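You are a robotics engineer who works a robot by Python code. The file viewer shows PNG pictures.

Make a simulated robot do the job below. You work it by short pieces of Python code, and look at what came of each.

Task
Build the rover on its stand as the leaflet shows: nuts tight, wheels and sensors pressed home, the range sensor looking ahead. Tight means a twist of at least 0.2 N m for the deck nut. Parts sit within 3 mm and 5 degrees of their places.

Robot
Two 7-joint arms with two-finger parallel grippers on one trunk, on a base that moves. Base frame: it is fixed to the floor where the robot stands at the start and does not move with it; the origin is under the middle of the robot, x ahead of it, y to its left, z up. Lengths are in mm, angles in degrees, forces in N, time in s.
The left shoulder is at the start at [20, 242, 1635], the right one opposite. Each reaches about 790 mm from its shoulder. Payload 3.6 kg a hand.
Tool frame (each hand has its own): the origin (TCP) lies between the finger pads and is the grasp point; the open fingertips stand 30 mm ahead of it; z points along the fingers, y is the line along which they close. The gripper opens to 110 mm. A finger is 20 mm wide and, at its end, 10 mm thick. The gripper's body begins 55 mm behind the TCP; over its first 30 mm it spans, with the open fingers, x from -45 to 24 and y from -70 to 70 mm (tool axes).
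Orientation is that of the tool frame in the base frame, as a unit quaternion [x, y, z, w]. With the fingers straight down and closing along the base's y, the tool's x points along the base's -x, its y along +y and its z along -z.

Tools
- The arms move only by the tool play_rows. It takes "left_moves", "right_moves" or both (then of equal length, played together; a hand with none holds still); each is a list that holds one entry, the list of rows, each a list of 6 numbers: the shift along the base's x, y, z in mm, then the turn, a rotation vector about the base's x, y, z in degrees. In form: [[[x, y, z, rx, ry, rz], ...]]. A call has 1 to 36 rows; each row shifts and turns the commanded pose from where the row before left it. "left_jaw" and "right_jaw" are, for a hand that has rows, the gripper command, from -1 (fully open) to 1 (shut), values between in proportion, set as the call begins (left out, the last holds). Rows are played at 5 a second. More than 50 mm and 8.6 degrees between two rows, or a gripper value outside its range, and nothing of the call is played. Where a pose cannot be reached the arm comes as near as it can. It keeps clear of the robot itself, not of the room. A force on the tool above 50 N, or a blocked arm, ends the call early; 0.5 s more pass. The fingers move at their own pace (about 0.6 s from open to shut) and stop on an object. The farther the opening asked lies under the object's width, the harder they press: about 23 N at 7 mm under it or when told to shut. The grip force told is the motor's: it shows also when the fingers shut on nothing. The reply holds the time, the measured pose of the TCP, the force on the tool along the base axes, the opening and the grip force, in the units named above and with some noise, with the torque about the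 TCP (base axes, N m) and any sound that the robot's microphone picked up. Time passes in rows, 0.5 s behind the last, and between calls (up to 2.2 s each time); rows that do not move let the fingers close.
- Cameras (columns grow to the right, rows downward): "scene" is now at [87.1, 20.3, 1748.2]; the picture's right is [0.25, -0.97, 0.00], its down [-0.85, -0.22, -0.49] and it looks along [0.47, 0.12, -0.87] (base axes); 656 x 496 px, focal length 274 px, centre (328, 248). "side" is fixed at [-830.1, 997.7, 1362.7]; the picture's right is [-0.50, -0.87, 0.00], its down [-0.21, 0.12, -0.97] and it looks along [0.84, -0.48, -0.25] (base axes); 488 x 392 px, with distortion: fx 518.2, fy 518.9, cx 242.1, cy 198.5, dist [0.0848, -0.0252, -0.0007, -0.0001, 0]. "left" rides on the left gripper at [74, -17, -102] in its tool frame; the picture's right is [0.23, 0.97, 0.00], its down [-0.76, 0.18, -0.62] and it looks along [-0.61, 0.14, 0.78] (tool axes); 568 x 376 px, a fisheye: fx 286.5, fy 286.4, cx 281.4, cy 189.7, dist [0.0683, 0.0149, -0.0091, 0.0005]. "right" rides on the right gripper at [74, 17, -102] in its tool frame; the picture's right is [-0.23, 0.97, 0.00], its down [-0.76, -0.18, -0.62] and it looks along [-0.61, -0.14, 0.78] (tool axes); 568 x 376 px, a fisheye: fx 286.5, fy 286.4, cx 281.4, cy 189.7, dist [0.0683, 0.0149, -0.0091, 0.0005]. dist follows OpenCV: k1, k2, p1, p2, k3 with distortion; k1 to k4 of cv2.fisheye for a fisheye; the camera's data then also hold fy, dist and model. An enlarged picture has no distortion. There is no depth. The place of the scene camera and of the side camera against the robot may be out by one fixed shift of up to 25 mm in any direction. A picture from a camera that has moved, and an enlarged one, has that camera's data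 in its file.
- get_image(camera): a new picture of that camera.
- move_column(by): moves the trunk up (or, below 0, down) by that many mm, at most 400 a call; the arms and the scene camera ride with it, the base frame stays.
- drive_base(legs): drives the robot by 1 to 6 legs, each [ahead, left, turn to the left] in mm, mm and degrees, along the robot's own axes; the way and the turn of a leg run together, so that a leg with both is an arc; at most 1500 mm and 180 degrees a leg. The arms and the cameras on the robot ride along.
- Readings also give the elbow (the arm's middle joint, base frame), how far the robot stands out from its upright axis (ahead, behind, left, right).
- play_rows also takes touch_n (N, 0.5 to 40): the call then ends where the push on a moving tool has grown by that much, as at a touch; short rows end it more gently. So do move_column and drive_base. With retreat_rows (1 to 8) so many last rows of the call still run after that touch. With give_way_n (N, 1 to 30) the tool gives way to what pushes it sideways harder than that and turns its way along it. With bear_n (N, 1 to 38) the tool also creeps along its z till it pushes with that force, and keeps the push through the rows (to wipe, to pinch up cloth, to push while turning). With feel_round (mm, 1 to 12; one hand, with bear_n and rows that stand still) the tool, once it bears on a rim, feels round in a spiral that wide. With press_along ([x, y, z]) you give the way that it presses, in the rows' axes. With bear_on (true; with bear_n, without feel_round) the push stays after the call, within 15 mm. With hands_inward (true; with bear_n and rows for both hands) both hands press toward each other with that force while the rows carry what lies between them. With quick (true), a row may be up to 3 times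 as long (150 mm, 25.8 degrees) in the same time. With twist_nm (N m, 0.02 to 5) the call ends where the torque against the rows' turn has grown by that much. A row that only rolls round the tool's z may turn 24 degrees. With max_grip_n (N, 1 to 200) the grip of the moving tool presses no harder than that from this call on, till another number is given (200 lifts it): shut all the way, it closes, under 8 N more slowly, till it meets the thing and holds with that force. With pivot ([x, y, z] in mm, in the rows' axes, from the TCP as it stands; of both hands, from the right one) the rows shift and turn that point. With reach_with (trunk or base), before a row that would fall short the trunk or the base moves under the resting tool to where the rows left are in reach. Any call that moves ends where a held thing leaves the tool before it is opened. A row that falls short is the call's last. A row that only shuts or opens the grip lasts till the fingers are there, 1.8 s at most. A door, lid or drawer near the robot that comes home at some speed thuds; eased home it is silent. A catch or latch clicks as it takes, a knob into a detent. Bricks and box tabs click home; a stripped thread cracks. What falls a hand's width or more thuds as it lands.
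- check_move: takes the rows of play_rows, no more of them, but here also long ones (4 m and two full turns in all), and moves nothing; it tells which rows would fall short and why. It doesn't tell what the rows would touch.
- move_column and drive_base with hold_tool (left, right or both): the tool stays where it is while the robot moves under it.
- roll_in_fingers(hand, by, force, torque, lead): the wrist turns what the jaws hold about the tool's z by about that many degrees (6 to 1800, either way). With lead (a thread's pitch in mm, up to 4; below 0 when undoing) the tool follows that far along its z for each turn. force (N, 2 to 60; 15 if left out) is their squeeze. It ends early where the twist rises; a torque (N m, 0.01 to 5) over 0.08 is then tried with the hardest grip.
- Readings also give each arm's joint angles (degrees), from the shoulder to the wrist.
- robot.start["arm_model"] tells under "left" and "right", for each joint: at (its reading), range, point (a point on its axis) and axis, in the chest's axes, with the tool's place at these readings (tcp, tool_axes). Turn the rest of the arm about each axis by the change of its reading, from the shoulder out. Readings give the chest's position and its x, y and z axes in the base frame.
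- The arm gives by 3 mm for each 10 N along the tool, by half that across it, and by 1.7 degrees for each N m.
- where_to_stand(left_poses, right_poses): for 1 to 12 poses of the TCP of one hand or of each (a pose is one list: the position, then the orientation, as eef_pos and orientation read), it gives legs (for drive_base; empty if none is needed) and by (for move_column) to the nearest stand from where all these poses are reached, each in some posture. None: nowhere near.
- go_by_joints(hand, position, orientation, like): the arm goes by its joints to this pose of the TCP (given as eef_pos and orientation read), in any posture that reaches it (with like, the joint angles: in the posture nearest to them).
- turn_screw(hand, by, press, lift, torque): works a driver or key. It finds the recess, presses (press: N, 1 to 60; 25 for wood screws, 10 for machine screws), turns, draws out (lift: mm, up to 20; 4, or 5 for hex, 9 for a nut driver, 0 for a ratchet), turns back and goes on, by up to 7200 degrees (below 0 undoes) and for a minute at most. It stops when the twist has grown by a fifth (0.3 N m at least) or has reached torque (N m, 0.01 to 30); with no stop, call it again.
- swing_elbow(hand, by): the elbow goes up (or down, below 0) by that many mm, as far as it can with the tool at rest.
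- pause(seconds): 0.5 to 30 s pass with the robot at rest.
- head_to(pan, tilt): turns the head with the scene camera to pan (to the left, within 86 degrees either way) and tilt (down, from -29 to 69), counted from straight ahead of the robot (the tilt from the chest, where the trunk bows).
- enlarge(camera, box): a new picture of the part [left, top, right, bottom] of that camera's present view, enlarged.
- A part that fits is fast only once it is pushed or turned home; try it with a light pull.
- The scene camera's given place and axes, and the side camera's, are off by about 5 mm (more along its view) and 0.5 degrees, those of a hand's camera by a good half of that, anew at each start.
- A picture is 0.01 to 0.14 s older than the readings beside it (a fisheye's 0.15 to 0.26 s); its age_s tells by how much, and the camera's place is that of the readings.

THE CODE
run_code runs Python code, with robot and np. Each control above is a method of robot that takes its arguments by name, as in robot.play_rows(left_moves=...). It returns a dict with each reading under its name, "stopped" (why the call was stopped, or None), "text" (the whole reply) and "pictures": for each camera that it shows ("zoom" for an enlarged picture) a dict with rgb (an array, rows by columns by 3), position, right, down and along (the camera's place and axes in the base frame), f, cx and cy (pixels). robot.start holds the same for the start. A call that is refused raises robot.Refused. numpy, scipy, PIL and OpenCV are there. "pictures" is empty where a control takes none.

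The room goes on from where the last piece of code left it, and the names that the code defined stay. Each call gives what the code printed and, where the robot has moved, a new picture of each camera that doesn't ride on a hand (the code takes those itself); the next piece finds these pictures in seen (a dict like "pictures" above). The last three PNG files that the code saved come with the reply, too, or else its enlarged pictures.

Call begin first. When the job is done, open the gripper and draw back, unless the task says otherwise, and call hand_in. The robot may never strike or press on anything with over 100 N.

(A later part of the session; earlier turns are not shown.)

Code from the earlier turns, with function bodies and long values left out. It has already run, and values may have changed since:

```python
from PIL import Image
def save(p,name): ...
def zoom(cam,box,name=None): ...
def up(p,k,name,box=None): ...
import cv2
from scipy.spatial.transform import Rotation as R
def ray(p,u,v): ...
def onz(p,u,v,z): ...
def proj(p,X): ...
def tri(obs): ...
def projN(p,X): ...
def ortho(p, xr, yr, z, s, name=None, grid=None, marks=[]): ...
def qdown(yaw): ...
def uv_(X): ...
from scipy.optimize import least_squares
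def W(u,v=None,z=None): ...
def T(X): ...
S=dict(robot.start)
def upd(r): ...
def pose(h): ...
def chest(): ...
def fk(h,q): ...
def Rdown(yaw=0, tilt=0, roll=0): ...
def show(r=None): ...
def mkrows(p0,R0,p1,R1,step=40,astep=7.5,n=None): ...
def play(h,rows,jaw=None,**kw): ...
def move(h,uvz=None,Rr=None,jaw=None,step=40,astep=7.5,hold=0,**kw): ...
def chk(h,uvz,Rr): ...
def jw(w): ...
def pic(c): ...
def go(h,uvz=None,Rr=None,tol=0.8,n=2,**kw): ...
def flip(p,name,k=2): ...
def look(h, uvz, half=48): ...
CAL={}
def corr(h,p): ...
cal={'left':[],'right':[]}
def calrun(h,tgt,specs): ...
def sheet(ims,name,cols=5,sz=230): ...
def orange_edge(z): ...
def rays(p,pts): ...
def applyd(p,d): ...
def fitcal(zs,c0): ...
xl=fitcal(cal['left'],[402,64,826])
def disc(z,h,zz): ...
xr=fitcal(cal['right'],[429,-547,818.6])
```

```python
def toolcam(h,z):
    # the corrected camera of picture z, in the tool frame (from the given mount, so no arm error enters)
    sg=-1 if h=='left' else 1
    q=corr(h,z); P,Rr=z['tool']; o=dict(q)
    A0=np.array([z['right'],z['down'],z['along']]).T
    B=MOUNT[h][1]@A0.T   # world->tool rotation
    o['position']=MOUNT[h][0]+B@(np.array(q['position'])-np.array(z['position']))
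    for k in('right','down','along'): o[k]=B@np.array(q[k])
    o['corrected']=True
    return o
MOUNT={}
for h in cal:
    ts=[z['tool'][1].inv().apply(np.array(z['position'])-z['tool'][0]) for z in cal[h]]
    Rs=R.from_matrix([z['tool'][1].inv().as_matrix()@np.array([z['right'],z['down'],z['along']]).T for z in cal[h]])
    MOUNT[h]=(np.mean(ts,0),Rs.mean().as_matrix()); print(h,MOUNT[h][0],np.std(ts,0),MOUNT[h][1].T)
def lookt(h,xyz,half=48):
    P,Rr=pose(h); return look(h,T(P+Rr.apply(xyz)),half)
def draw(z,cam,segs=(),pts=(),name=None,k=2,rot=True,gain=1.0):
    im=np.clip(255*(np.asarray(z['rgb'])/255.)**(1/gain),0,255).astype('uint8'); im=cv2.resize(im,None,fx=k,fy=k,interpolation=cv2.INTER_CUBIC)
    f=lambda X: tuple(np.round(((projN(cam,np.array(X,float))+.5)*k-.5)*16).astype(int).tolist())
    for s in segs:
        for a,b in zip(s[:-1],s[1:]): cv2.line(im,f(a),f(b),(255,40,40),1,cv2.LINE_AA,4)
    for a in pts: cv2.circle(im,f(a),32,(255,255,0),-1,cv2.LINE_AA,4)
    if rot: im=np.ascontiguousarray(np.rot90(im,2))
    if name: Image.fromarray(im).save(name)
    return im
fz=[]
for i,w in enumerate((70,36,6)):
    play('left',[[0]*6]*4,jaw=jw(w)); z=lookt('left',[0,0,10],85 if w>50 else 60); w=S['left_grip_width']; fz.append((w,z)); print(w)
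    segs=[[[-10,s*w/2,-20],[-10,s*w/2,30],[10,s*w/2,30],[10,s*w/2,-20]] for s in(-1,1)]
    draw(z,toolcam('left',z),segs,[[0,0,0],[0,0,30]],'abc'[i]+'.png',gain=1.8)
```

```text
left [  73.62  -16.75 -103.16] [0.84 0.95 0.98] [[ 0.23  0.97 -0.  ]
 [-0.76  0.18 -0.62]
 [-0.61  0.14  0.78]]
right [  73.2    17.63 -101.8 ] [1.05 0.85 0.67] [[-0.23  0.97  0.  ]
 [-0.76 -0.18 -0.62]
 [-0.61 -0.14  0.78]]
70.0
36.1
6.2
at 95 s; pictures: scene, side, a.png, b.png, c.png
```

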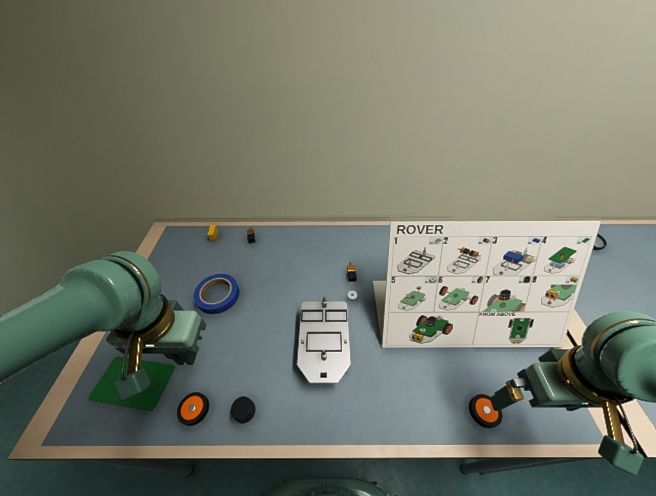

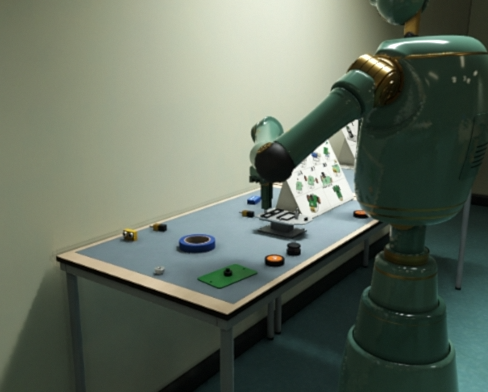

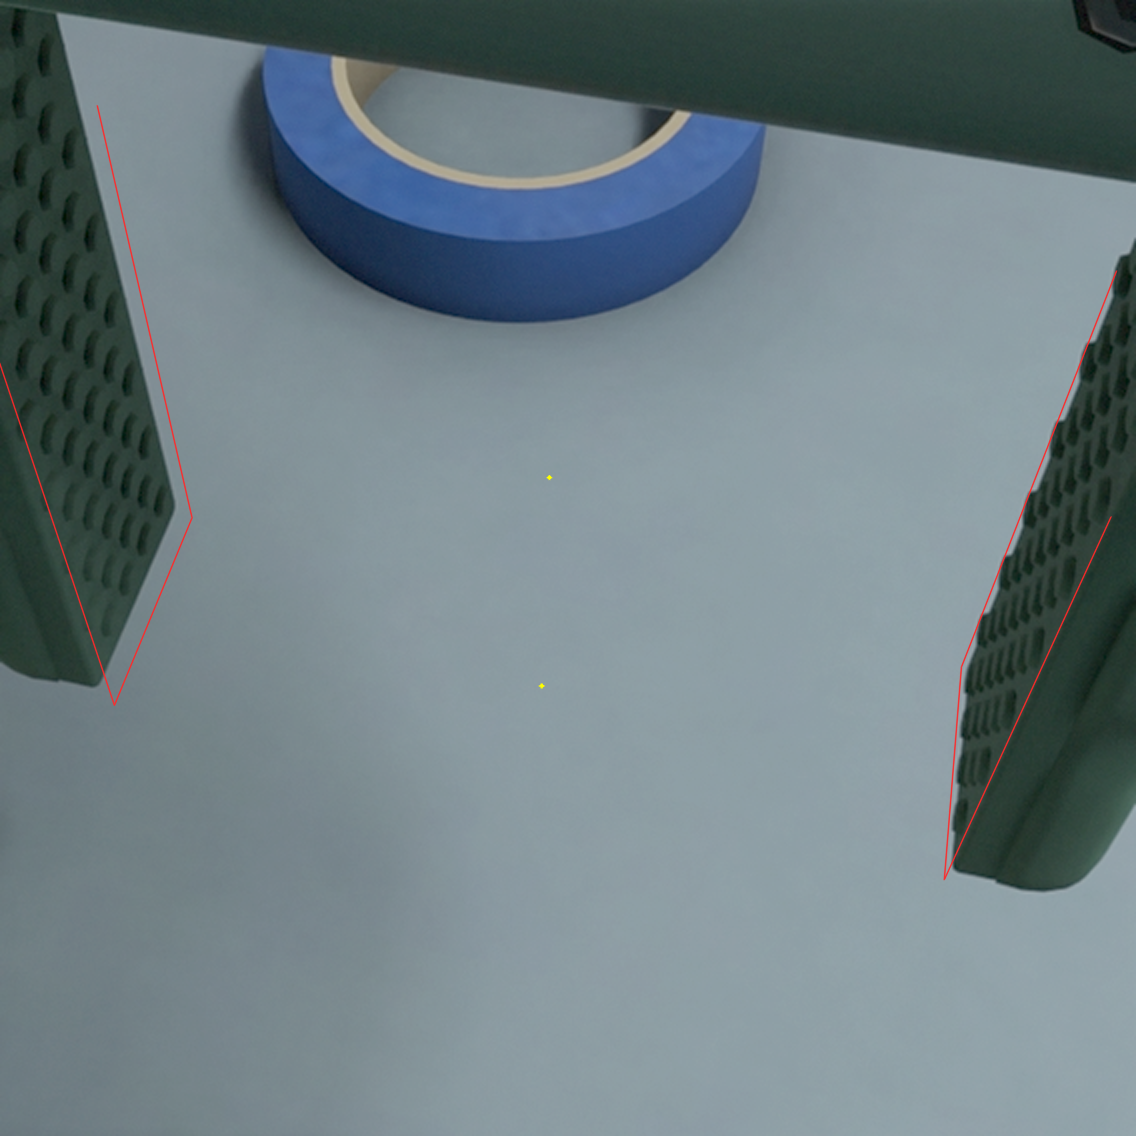

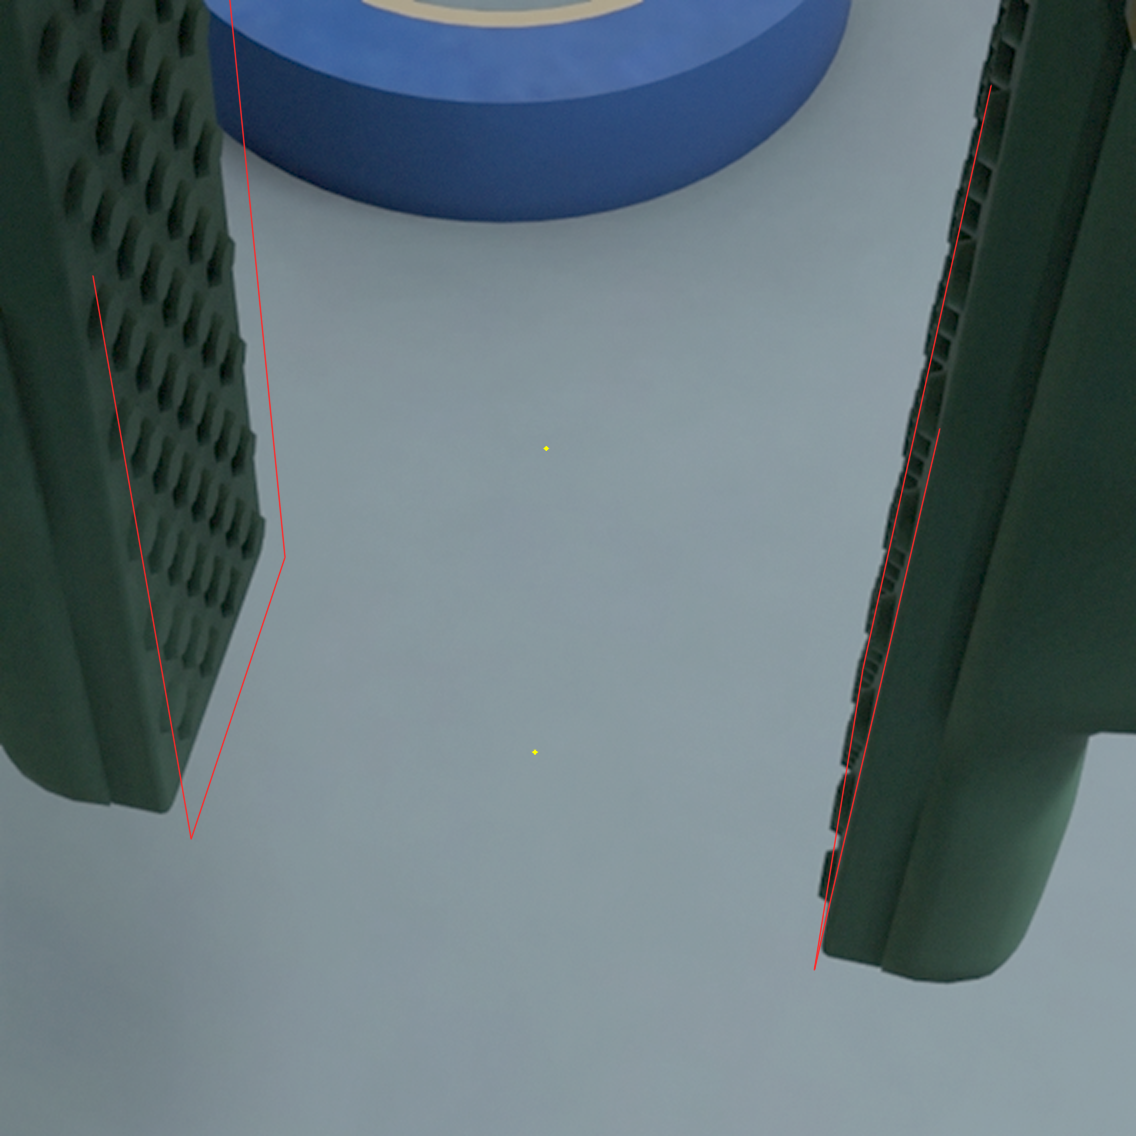

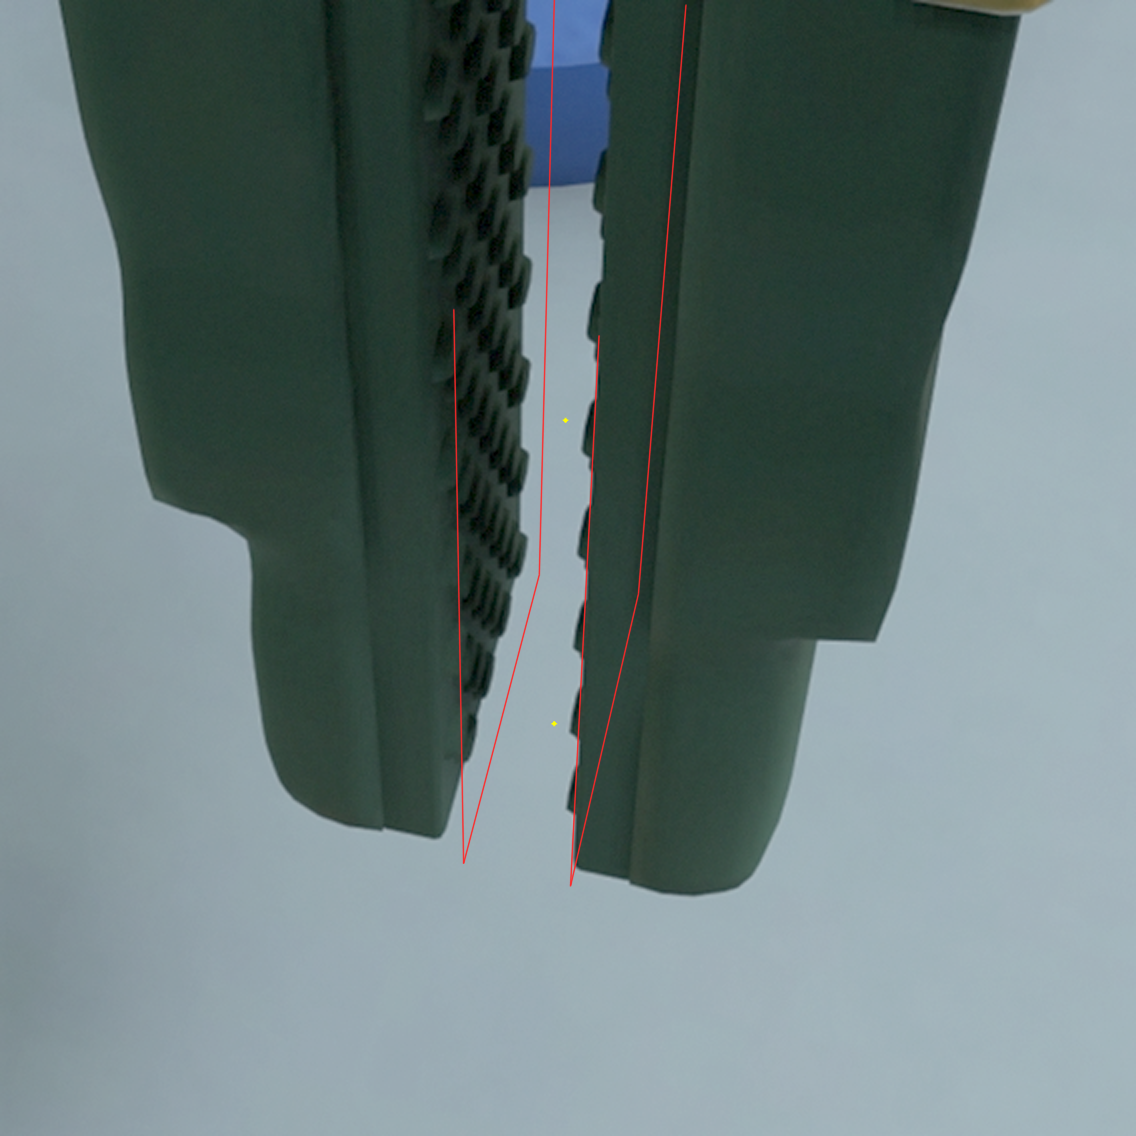

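```python
def viatool(h,z):
    q=dict(z); P,Rr=z['tool']; q['position']=P+Rr.apply(MOUNT[h][0]); B=Rr.as_matrix()@MOUNT[h][1]; q['right'],q['down'],q['along']=B.T; return q
for h,c in(('left',[422,66,818]),('right',[420,-521,816])):
    print(h); print(np.array([T(np.array(z['position'])-viatool(h,z)['position']) for z in cal[h]]).T)
    print(np.array([T((R.from_matrix(np.array([z['right'],z['down'],z['along']]).T)*R.from_matrix(z['tool'][1].as_matrix()@MOUNT[h][1]).inv()).as_rotvec(degrees=True)) for z in cal[h]]).T)
    x=fitcal([viatool(h,z) for z in cal[h]],c)
```

```text
left
[[-1.43  0.57  0.26 -1.68 -0.98 -0.04 -0.59  1.26 -0.07 -0.93 -0.22 -0.25
   1.57]
 [ 0.16 -0.51  0.71  0.3   1.36 -1.49  1.1  -0.55  0.46  0.4   0.44  0.69
   1.89]
 [-1.16  0.74  0.4   0.71  1.39 -1.38 -0.02  1.66 -0.44 -0.12  0.24  0.82
  -0.8 ]]
[[ 0.01 -0.   -0.05 -0.15 -0.03 -0.09  0.1   0.16 -0.   -0.   -0.01 -0.23
  -0.08]
 [ 0.09  0.14  0.04 -0.08 -0.13 -0.02  0.07 -0.04 -0.08  0.04  0.   -0.09
  -0.1 ]
 [-0.07 -0.03 -0.06  0.13  0.1  -0.17  0.07 -0.17  0.13  0.05  0.05  0.01
   0.03]]
cal [ 2.3  -0.15 -1.33  0.16 -0.12 -0.02] centre [422.7   65.92 816.8 ] r 20.72661796796222 sd [0.85 0.83 0.97 0.19 0.2  0.18 0.14 0.13 0.33 0.11]
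[[ 0.99 -0.59  0.09  0.39 -0.11 -0.15  0.69 -0.52  0.08  0.11  0.07 -0.96
  -0.09]
 [-0.1  -0.24 -0.66  0.98 -0.22 -0.34  0.52 -0.01  0.29  0.68  0.21 -0.16
  -0.94]
 [ 0.01  0.04 -0.   -0.   -0.05  0.03  0.08 -0.08  0.02 -0.02  0.01 -0.02
  -0.01]]
right
[[-1.07  1.17  2.1   1.03  0.89  0.58  1.73  0.2   0.53  0.32  0.16 -1.29
  -0.4  -0.67]
 [-0.35  0.94  1.35 -0.32 -0.06 -0.47  0.18 -0.2  -0.05  1.38 -0.68 -0.49
   1.86  0.83]
 [ 0.3   0.65  0.93  0.97 -0.96 -1.49  0.2   0.32 -0.71 -0.69 -0.01  0.47
  -0.45 -0.44]]
[[ 0.02  0.05 -0.01  0.12  0.03  0.07 -0.04  0.14  0.01  0.02  0.09  0.08
  -0.12  0.05]
 [ 0.02 -0.03  0.03 -0.11  0.12  0.02 -0.12 -0.02 -0.05  0.02  0.11  0.07
   0.07  0.08]
 [-0.09  0.13 -0.03 -0.01  0.06 -0.02  0.05  0.02 -0.18  0.04 -0.1   0.06
  -0.04  0.04]]
cal [ 0.37 -0.2  -0.86  0.25  0.08 -0.17] centre [ 419.7  -522.98  816.68] r 20.540030894532574 sd [0.79 0.77 1.07 0.18 0.2  0.19 0.17 0.17 0.38 0.11]
[[ 0.61  0.   -0.06  0.15 -0.29 -0.13  0.07 -0.35 -0.58 -0.15  0.21 -0.31
   0.6   0.21]
 [ 0.27  0.26 -0.35 -0.82  0.67  0.11 -0.22 -0.11 -0.04 -0.65  0.29  0.74
  -0.03 -0.12]
 [ 0.04  0.04  0.02 -0.17  0.1  -0.03  0.01  0.05  0.01  0.07 -0.08 -0.02
  -0.09  0.05]]
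at 95 s; pictures: none, as the robot has not moved
```

```python
def blend(h,z,a,b):
    q=viatool(h,z); o=dict(q); o['position']=q['position']+a*(np.array(z['position'])-q['position'])
    R0=R.from_matrix(np.array([q['right'],q['down'],q['along']]).T); R1=R.from_matrix(np.array([z['right'],z['down'],z['along']]).T)
    B=(R.from_rotvec(b*(R1*R0.inv()).as_rotvec())*R0).as_matrix(); o['right'],o['down'],o['along']=B.T; return o
EE={h:[orange_edge(z) for z in cal[h]] for h in cal}
def res2(x,a,b):
    out=[]
    for j,h in enumerate(('left','right')):
        y=x[j*8:j*8+8]
        for z,e in zip(cal[h],EE[h]):
            o,d=rays(applyd(blend(h,z,a,b),y[:6]),e); P=o+d*((x[16]-o[2])/d[:,2])[:,None]; dd=P[:,:2]-y[6:8]; out.append((np.linalg.norm(dd,axis=1)-x[17])/5/.35)
        out+= [y[:3]/3,y[3:6]/.3]
    return np.concatenate(out)
x0=np.r_[np.zeros(6),W(422,66,0)[:2],np.zeros(6),W(420,-522,0)[:2],816.7,20.6]
best=None
for a,b in[(0,0),(.25,0),(0,1),(.25,1),(0,.5),(.25,.5),(.4,.5),(.15,.5)]:
    s=least_squares(res2,x0,args=(a,b)); print(a,b,round(s.cost,1),s.x[:6],s.x[8:14],s.x[16:])
    if best is None or s.cost<best[0]: best=(s.cost,a,b,s.x)
```

```text
0 0 44.6 [ 2.15 -0.35 -0.67  0.17 -0.08 -0.01] [ 0.29 -0.08 -1.71  0.2   0.09 -0.13] [816.78  20.64]
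0.25 0 32.4 [ 2.39 -0.43 -1.08  0.14 -0.13  0.01] [ 0.5   0.42 -2.08  0.25  0.01 -0.01] [816.76  20.68]
0 1 61.5 [ 2.53 -1.43 -1.79 -0.18 -0.18 -0.09] [ 0.48  0.29 -2.56  0.21  0.12 -0.23] [817.09  20.7 ]
0.25 1 46.3 [ 2.79 -1.51 -2.2  -0.22 -0.23 -0.07] [ 0.68  0.79 -2.93  0.26  0.04 -0.11] [817.06  20.74]
0 0.5 47.8 [ 2.34 -0.89 -1.24 -0.01 -0.13 -0.05] [ 0.39  0.1  -2.13  0.2   0.11 -0.18] [816.93  20.67]
0.25 0.5 34.1 [ 2.59 -0.97 -1.64 -0.04 -0.18 -0.03] [ 0.59  0.61 -2.51  0.25  0.03 -0.06] [816.9   20.71]
0.4 0.5 36.2 [ 2.73 -1.02 -1.88 -0.06 -0.21 -0.01] [ 0.71  0.92 -2.72  0.29 -0.02  0.01] [816.89  20.73]
0.15 0.5 37.0 [ 2.49 -0.94 -1.48 -0.03 -0.16 -0.04] [ 0.51  0.4  -2.36  0.23  0.06 -0.11] [816.91  20.69]
at 95 s; pictures: none, as the robot has not moved
```

```python
s=least_squares(res2,x0,args=(.25,.1)); CAL['left']=s.x[:6]; CAL['right']=s.x[8:14]; print(T([*s.x[6:8],0]),T([*s.x[14:16],0]),s.x[16:])
def pic(c):
    r=upd(robot.get_image(camera=c)); p=dict(r['pictures'][c]); p['cam']=c; p['tool']=pose(c) if c in('left','right') else None; return p
def corr(h,p):
    if h not in CAL or p.get('corrected'): return p
    q=applyd(blend(h,p,.25,.1),CAL[h]); q['corrected']=True; return q
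def C(z): return corr(z['cam'],z)
def toolcam(h,z):
    q=dict(z); q['position']=MOUNT[h][0]; q['right'],q['down'],q['along']=MOUNT[h][1].T; q=applyd(q,CAL[h]); q['corrected']=True; return q
def tabcam(z):
    q=dict(C(z))
    for k in('position','right','down','along'): q[k]=T(q[k])
    q['corrected']=True; return q
ims=[]
for w,z in fz[1:]:
    segs=[[[-10,s*w/2,-20],[-10,s*w/2,30],[10,s*w/2,30],[10,s*w/2,-20]] for s in(-1,1)]
    ims.append(draw(z,toolcam('left',z),segs,[[0,0,0],[0,0,30]],gain=1.8,k=1))
fzr=[]
for w in (36,6):
    play('right',[[0]*6]*4,jaw=jw(w)); z=lookt('right',[0,0,10],60); w=S['right_grip_width']; fzr.append((w,z))
    segs=[[[-10,s*w/2,-20],[-10,s*w/2,30],[10,s*w/2,30],[10,s*w/2,-20]] for s in(-1,1)]
    ims.append(draw(z,toolcam('right',z),segs,[[0,0,0],[0,0,30]],gain=1.8,k=1))
sheet(ims,'a.png',2,568)
```

```text
[422.58  66.04   0.  ] [ 419.9  -522.67    0.  ] [816.79  20.68]
at 98 s; pictures: scene, side, a.png
```

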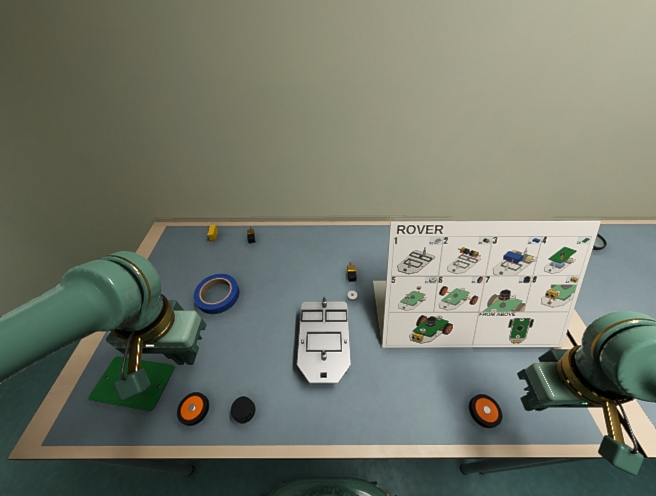

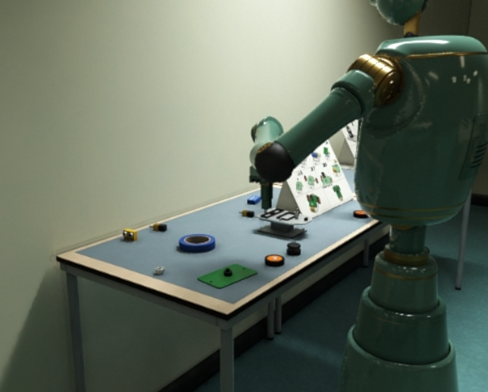

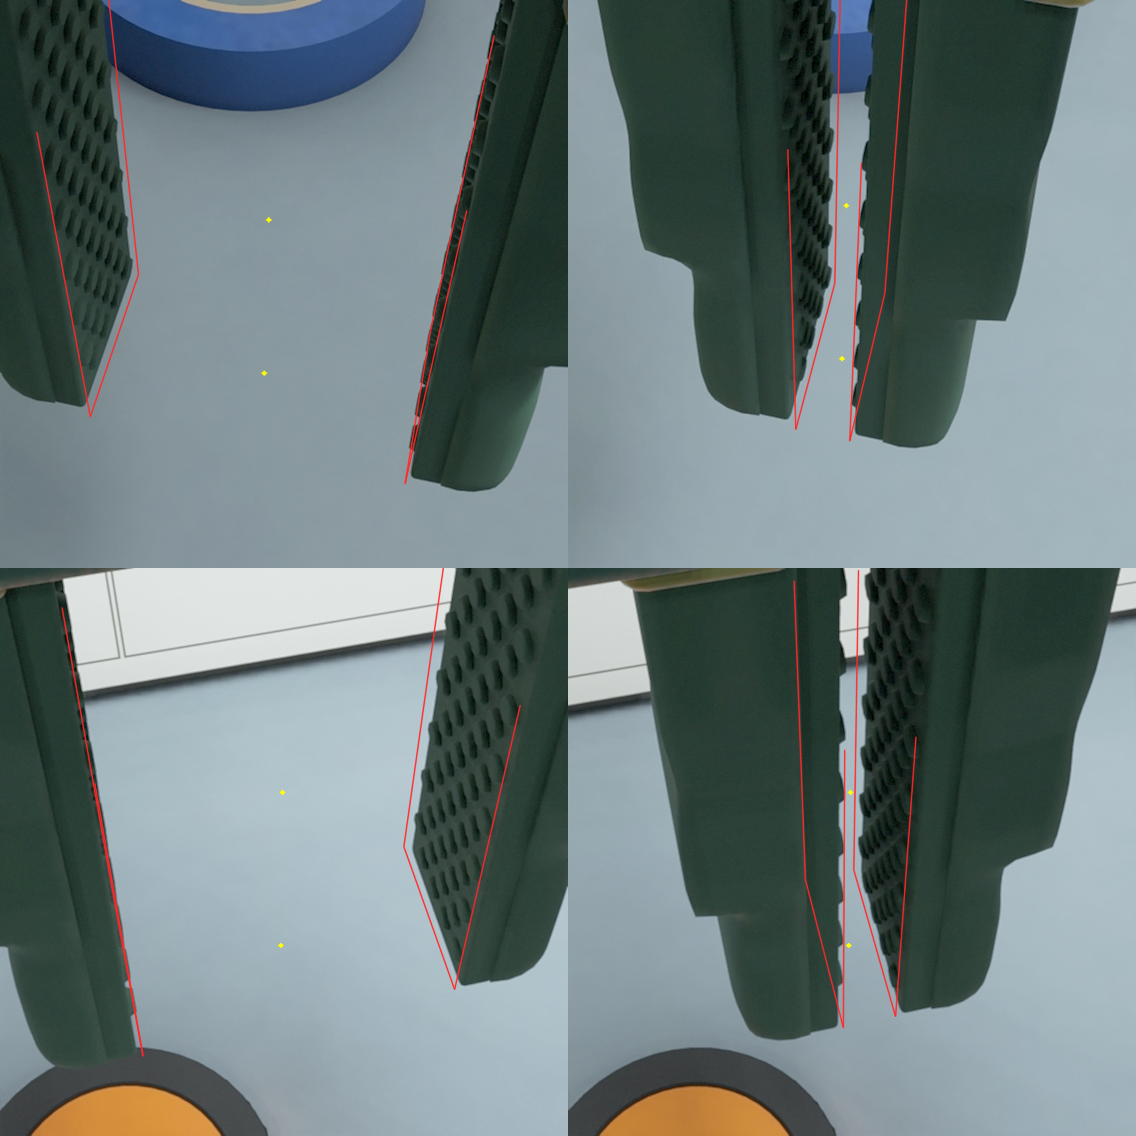

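```python
play('right',[[0]*6]*3,jaw=-1)
V={}
go('left',[500,-195,965],Rdown(0),jaw=-1); V['f1']=look('left',[545,-197,865],130); V['f1a']=look('left',[480,-197,870],60)
go('left',[585,-195,965],Rdown(0)); V['f2']=look('left',[600,-197,870],90)
go('left',[590,-170,975],Rdown(-90)); V['l1']=look('left',[595,-197,870],90)
go('left',[500,-170,975],Rdown(-90)); V['l2']=look('left',[500,-197,870],90)
go('left',[540,-70,930],Rdown(-90,25)); V['l3']=look('left',[540,-197,860],150)
for k,n in zip(('f1','l1','l3'),'abc'): flip(V[k],n+'.png')
show()
```

```text
left off by 1.7 mm 0.5 deg [538.8 -68.8 929.9] ["left joints allow a turn about the tool's z of: [150.0, -190.0]"]
left uvz [538.8 -68.8 929.9] z [-0.   -0.43 -0.9 ] y [ 1.  0. -0.] F [-0.   -0.98  0.  ] w 110.0 g 0.0 elb [ 304.  175. 1065.]
right uvz [ 407.63 -548.3   948.3 ] z [-0. -0. -1.] y [-0.  1. -0.] F [ 0.17  0.14 -0.8 ] w 109.9 g 0.1 elb [ 207. -746. 1212.]
base [ 139.08 -210.57] -0.1 chest z 1314.7 t 113.0
at 113 s; pictures: scene, side, a.png, b.png, c.png
```

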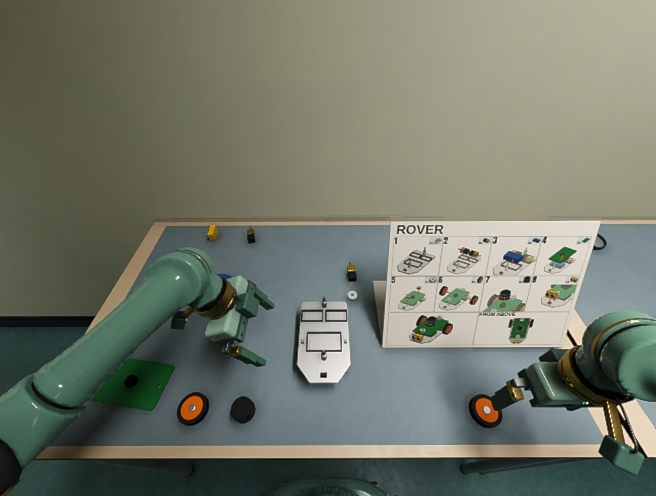

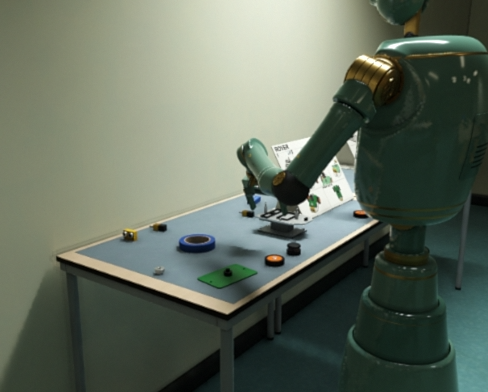

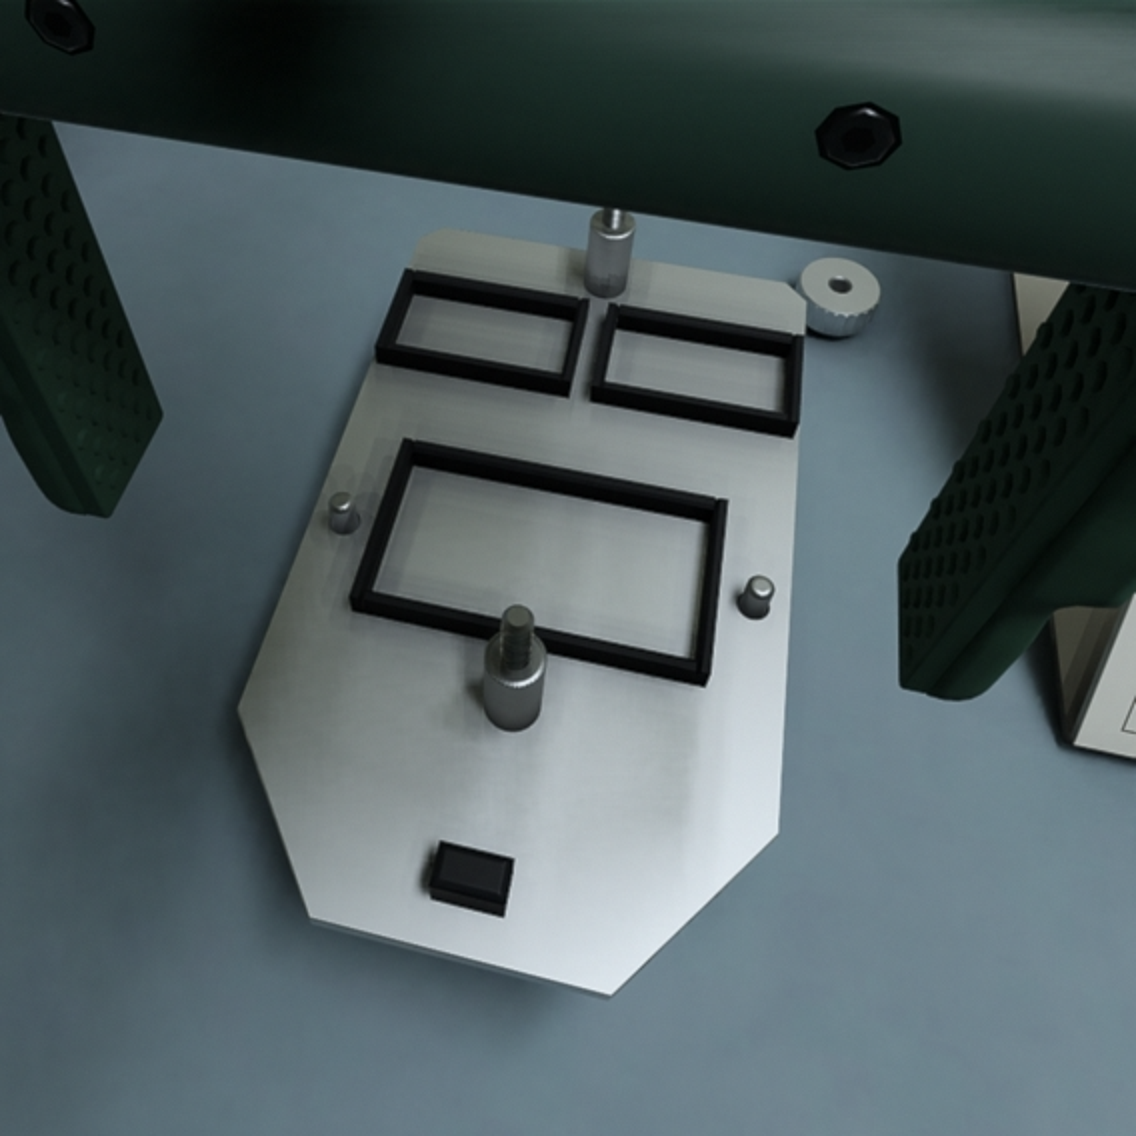

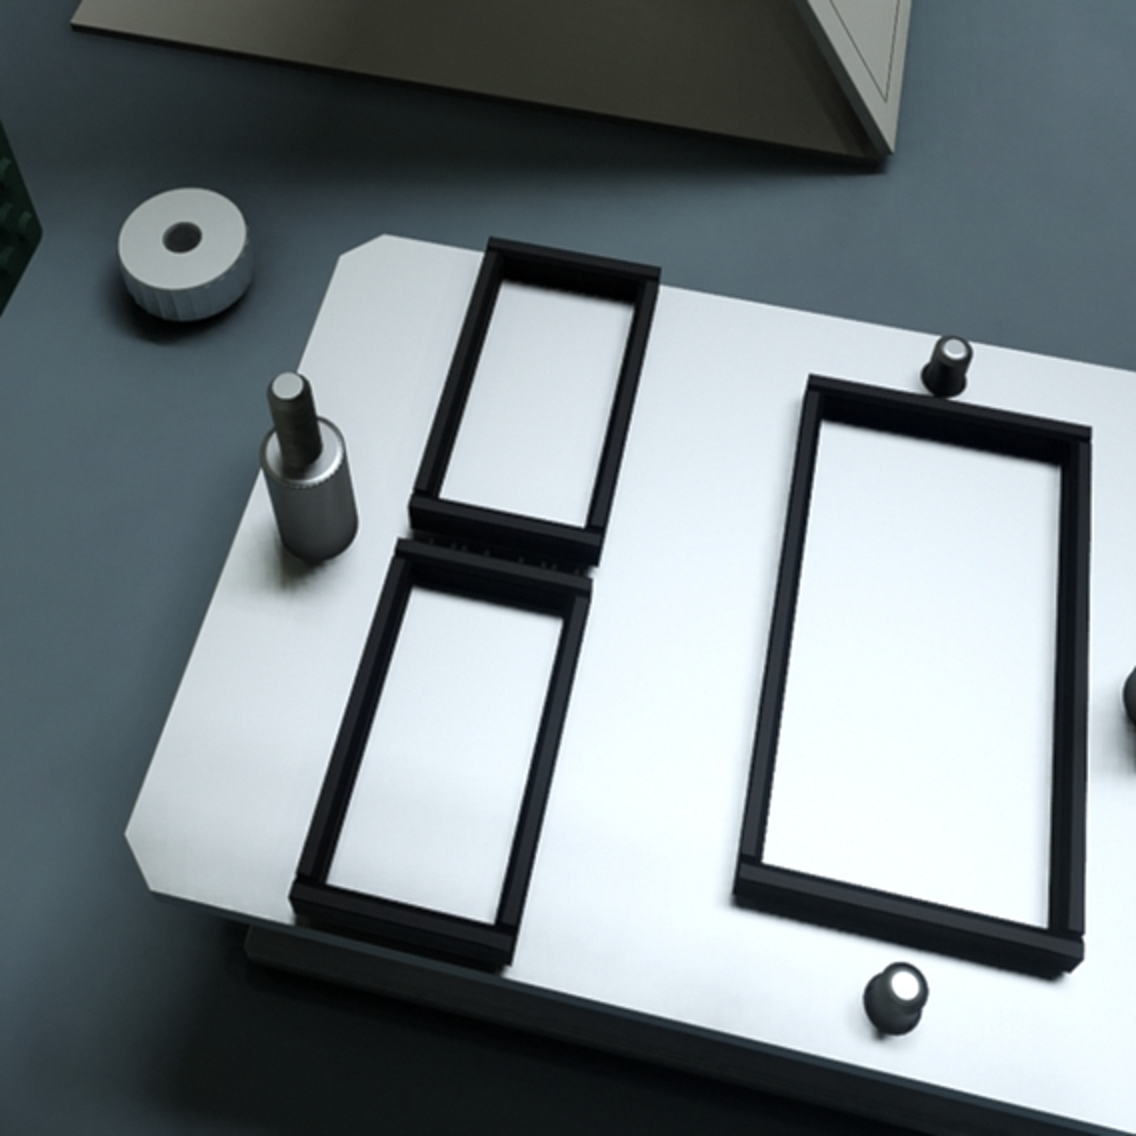

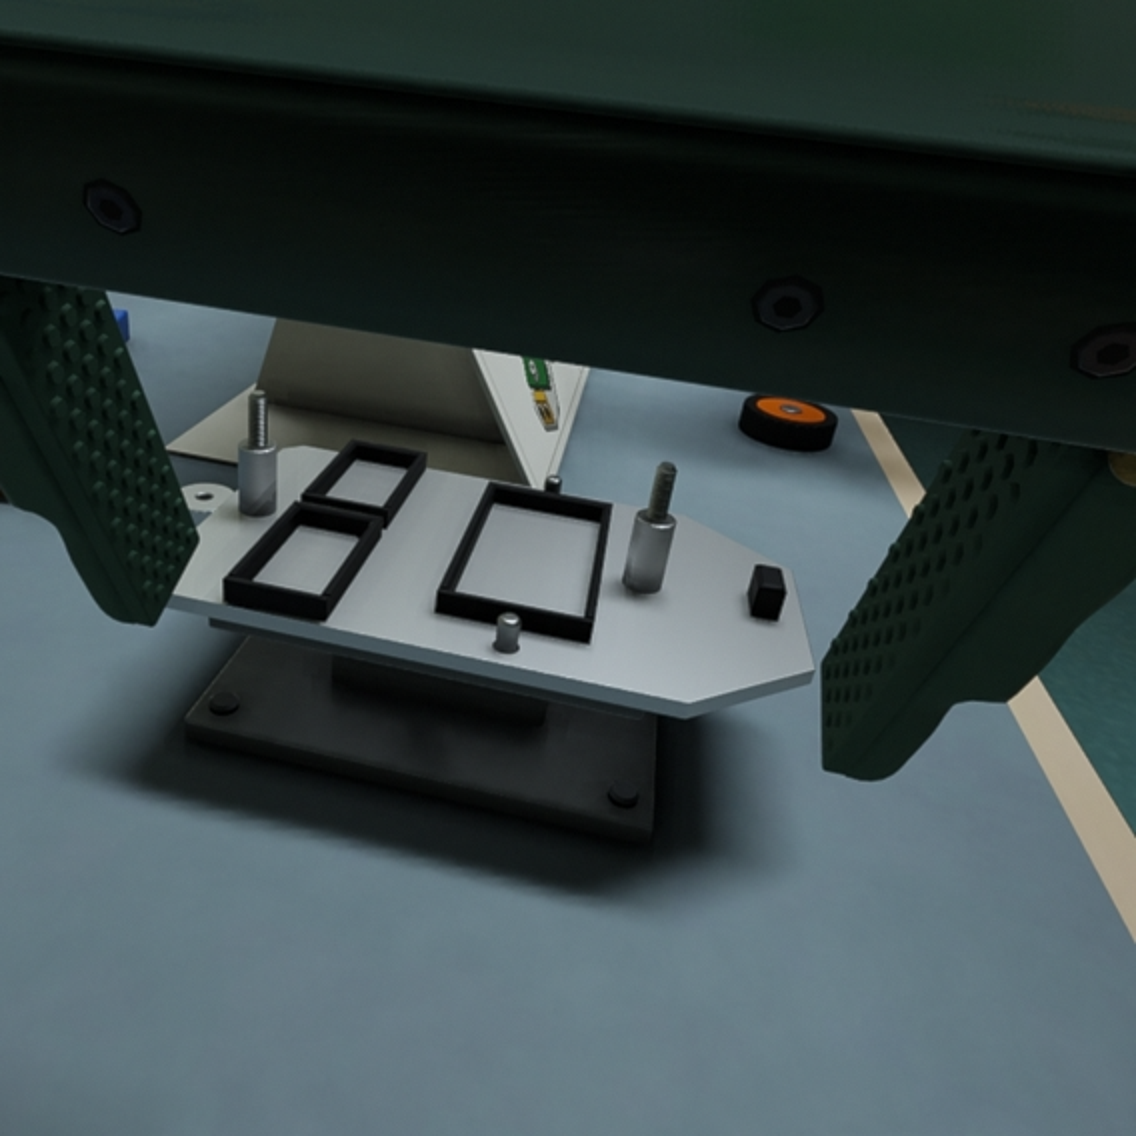

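```python
def px(z,x,y,k=2):
    H,Wd=z['rgb'].shape[:2]; return Wd-(x+.5)/k-.5, H-(y+.5)/k-.5
def tri2(*obs,k=2):
    return tri([(tabcam(z),*px(z,x,y,k)) for z,x,y in obs])
def on(z,x,y,zz,k=2): return onz(tabcam(z),*px(z,x,y,k),zz)
f1,l1,l3=V['f1'],V['l1'],V['l3']
F={'studF':[(f1,517,618),(l3,667,468)],'studR':[(l1,287,386),(l3,258,394)],'shoulderL':[(f1,238,708),(l3,688,703)],'noseL':[(f1,311,917),(l3,813,671)],
'pinL':[(f1,341,499),(l1,906,985),(l3,509,619)],'pinR':[(f1,761,586),(l1,955,349),(l3,554,479)],
'batRL':[(f1,403,440),(l1,736,875),(l3,438,592)],'batRR':[(f1,727,500),(l1,810,375),(l3,491,484)],'batFR':[(f1,708,670),(l1,1091,428),(l3,612,504)],'batFL':[(f1,351,597),(l1,1084,955),(l3,591,622)],
'mLRL':[(f1,405,269),(l1,290,895),(l3,224,580)],'mRRR':[(f1,803,336),(l1,490,237),(l3,351,440)],'mRFR':[(f1,797,424),(l1,661,268),(l3,426,452)],'mLFL':[(f1,375,347),(l1,514,948),(l3,329,600)],
'peg':[(f1,474,868),(l3,768,577)],'nutB':[(f1,841,285),(l1,182,237),(l3,204,496)],'leafF':[(l1,893,152),(f1,1074,744)],'leafB':[(l1,73,24),(l3,165,450)],'plateRR':[(f1,806,300),(l1,385,235),(l3,305,446)],
'studFsh':[(f1,515,657),(l3,656,520)],'studRsh':[(f1,612,226),(l1,302,452),(l3,258,447)]}
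for n,o in F.items(): print(n,*tri2(*o))
```

```text
studF [ 507.8  -197.46  893.88] [0.2, 0.2]
studR [ 631.68 -197.45  894.25] [0.9, 0.9]
shoulderL [ 493.86 -143.25  855.29] [0.15, 0.15]
noseL [ 460.25 -170.25  854.47] [0.07, 0.07]
pinL [ 541.61 -150.6   863.73] [0.28, 0.48, 0.33]
pinR [ 541.68 -244.28  863.13] [0.14, 0.39, 0.32]
batRL [ 562.72 -159.38  861.32] [0.83, 1.12, 0.84]
batRR [ 562.8  -235.72  860.95] [0.15, 0.73, 0.73]
batFR [ 520.56 -235.24  862.09] [0.11, 0.23, 0.31]
batFL [ 520.32 -159.55  861.9 ] [0.55, 0.53, 0.65]
mLRL [ 617.54 -144.46  861.01] [1.14, 1.28, 0.96]
mRRR [ 617.98 -250.6   860.73] [1.04, 0.86, 0.59]
mRFR [ 589.11 -250.37  861.33] [1.16, 0.75, 0.7]
mLFL [ 588.44 -144.64  861.64] [0.8, 1.15, 0.86]
peg [ 472.57 -197.96  865.42] [0.02, 0.02]
nutB [ 687.81 -270.81  813.45] [1.87, 1.4, 1.27]
leafF [ 549.39 -333.55  803.3 ] [0.33, 0.33]
leafB [ 740.08 -331.29  802.3 ] [0.98, 0.98]
plateRR [ 636.69 -251.83  854.41] [0.78, 1.12, 0.81]
studFsh [ 507.69 -197.53  877.25] [0.25, 0.25]
studRsh [ 631.35 -197.57  875.87] [1.38, 1.32, 0.95]
at 113 s; pictures: none, as the robot has not moved
```

```python
def drive_to(u,v,head,**kw):
    # go to a table-frame stand: shift first (no turn), then turn
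    b=S['robot x, y, heading']; d=R.from_euler('z',-b[2],degrees=True).apply(W(u,v,0)-np.array([b[0],b[1],0])); dh=head+24-b[2]
    legs=[]
    if np.linalg.norm(d)>3: legs.append([float(d[0]),float(d[1]),0])
    if abs(dh)>0.7: legs.append([0,0,float(dh)])
    if kw.pop('turn_first',False):
        d=R.from_euler('z',-(head+24),degrees=True).apply(W(u,v,0)-np.array([b[0],b[1],0])); legs=[[0,0,float(dh)],[float(d[0]),float(d[1]),0]]
    r=upd(robot.drive_base(legs=legs,**kw)); notes(r); return r
def notes(r):
    if r.get('stopped'): print('STOPPED',r['stopped'])
    keys=('t:','left_','right_','trunk travel','robot x','stands out','chest ','head pan')
    for l in r['text'].split('\n'):
        if not l.startswith(keys) and 'joints allow a turn' not in l: print('  >',l)
go('left',[520,-20,990],Rdown(-60)); go('left',[450,70,990],Rdown(20))
drive_to(160,-330,-20); show()
r=upd(robot.move_column(by=-50,hold_tool='both')); notes(r); show()
r=upd(robot.head_to(pan=25,tilt=45))
```

```text
left uvz [ 543.76 -161.64  989.4 ] z [-0.  0. -1.] y [-0.03  1.    0.  ] F [ 0.68 -0.19  0.1 ] w 110.0 g 0.0 elb [ 449.  113. 1182.]
right uvz [ 307.04 -736.12  947.7 ] z [-0.  0. -1.] y [0.32 0.95 0.  ] F [-0.26 -0.1   0.  ] w 109.9 g 0.0 elb [  55. -857. 1217.]
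base [ 156.54 -324.53] -18.9 chest z 1315.8 t 122.7
left uvz [ 542.2  -160.73  990.5 ] z [-0.  0. -1.] y [-0.03  1.    0.  ] F [-1.02 -0.31 -0.1 ] w 110.0 g 0.0 elb [ 469.  115. 1159.]
right uvz [ 306.98 -735.77  947.9 ] z [ 0.  0. -1.] y [0.32 0.95 0.  ] F [ 1.32  0.51 -1.3 ] w 109.9 g 0.1 elb [  58. -874. 1206.]
base [ 156.54 -324.53] -18.8 chest z 1266.9 t 124.2
at 126 s; pictures: scene, side
```

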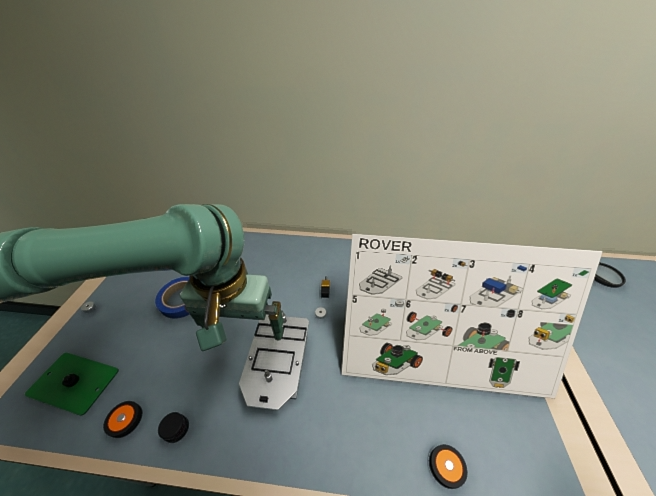

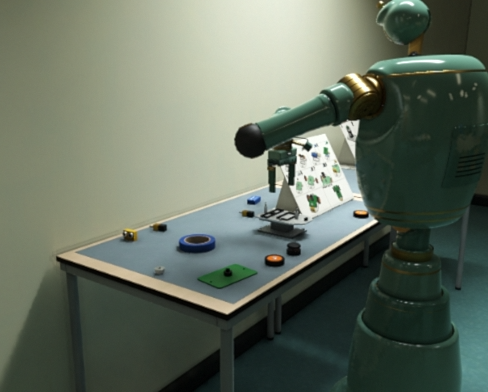

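```python
CH=dict(u=569.6,v=-197.5,yaw=0.)   # midpoint between the studs
def chp(a,b,z):
    c,s=np.cos(np.radians(CH['yaw'])),np.sin(np.radians(CH['yaw'])); return np.array([CH['u']+c*a-s*b,CH['v']+s*a+c*b,z+CH.get('dz',0)])
def rect(a0,a1,b0,b1,z): return [chp(a0,b0,z),chp(a1,b0,z),chp(a1,b1,z),chp(a0,b1,z),chp(a0,b0,z)]
def circ(c,r,n=24,ax=2):
    t=np.linspace(0,2*np.pi,n+1); e=[i for i in range(3) if i!=ax]; P=np.tile(np.array(c,float),(n+1,1)); P[:,e[0]]+=r*np.cos(t); P[:,e[1]]+=r*np.sin(t); return list(P)
def chassis():
    return [rect(-49.2,-6.8,-38,38,861.3),rect(19.1,48.2,2.5,53,861.3),rect(19.1,48.2,-53,-2.5,861.3),circ(chp(-62,0,894),3),circ(chp(62,0,894),3),circ(chp(-62,0,877),6),circ(chp(62,0,877),6),
      [chp(-109.4,27.2,855),chp(-75.7,54.2,855),chp(67,54.2,855)],[chp(-109.4,27.2,855),chp(-109.4,-27.2,855),chp(-75.7,-54.2,855),chp(67,-54.2,855)]]
go('left',[570,-195,965],Rdown(0)); z=look('left',[590,-197,870],90); V['f3']=z; draw(z,tabcam(z),chassis(),name='a.png',gain=1.4)
print(chk('left',[740,-255,910],Rdown(0)))
go('left',[700,-220,950],Rdown(0)); show()
z=look('left',[759,-275,812],50); V['m1']=z; flip(z,'b.png')
go('left',[750,-230,920],Rdown(-90)); show()
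z=look('left',[759,-275,812],50); V['m2']=z; flip(z,'c.png')
```

```text
left off by 2.2 mm 0.2 deg [ 567.84 -195.35  965.4 ] ["left joints allow a turn about the tool's z of: [310.0, -50.0]"]
every row is in reach
left uvz [ 700.18 -219.68  950.4 ] z [-0.  0. -1.] y [0. 1. 0.] F [ 0.23 -0.21  0.1 ] w 110.0 g 0.1 elb [ 526.   10. 1108.]
right uvz [ 307.25 -735.89  947.9 ] z [ 0.  0. -1.] y [0.32 0.95 0.  ] F [-0.58 -0.07  0.  ] w 109.9 g 0.1 elb [  60. -868. 1206.]
base [ 156.54 -324.53] -18.9 chest z 1265.5 t 130.6
left off by 2.8 mm 0.1 deg [ 752.19 -231.45  921.  ] ["left joints allow a turn about the tool's z of: [170.0, -170.0]"]
left uvz [ 752.19 -231.45  921.  ] z [ 0.  0. -1.] y [1. 0. 0.] F [-0.48  0.65  0.2 ] w 110.0 g 0.0 elb [ 535.  -44. 1085.]
right uvz [ 307.25 -735.89  947.8 ] z [ 0.  0. -1.] y [0.32 0.95 0.  ] F [-0.04 -0.09 -0.3 ] w 109.9 g 0.1 elb [  60. -868. 1206.]
base [ 156.54 -324.53] -18.9 chest z 1265.7 t 134.4
at 134 s; pictures: scene, side, a.png, b.png, c.png
```

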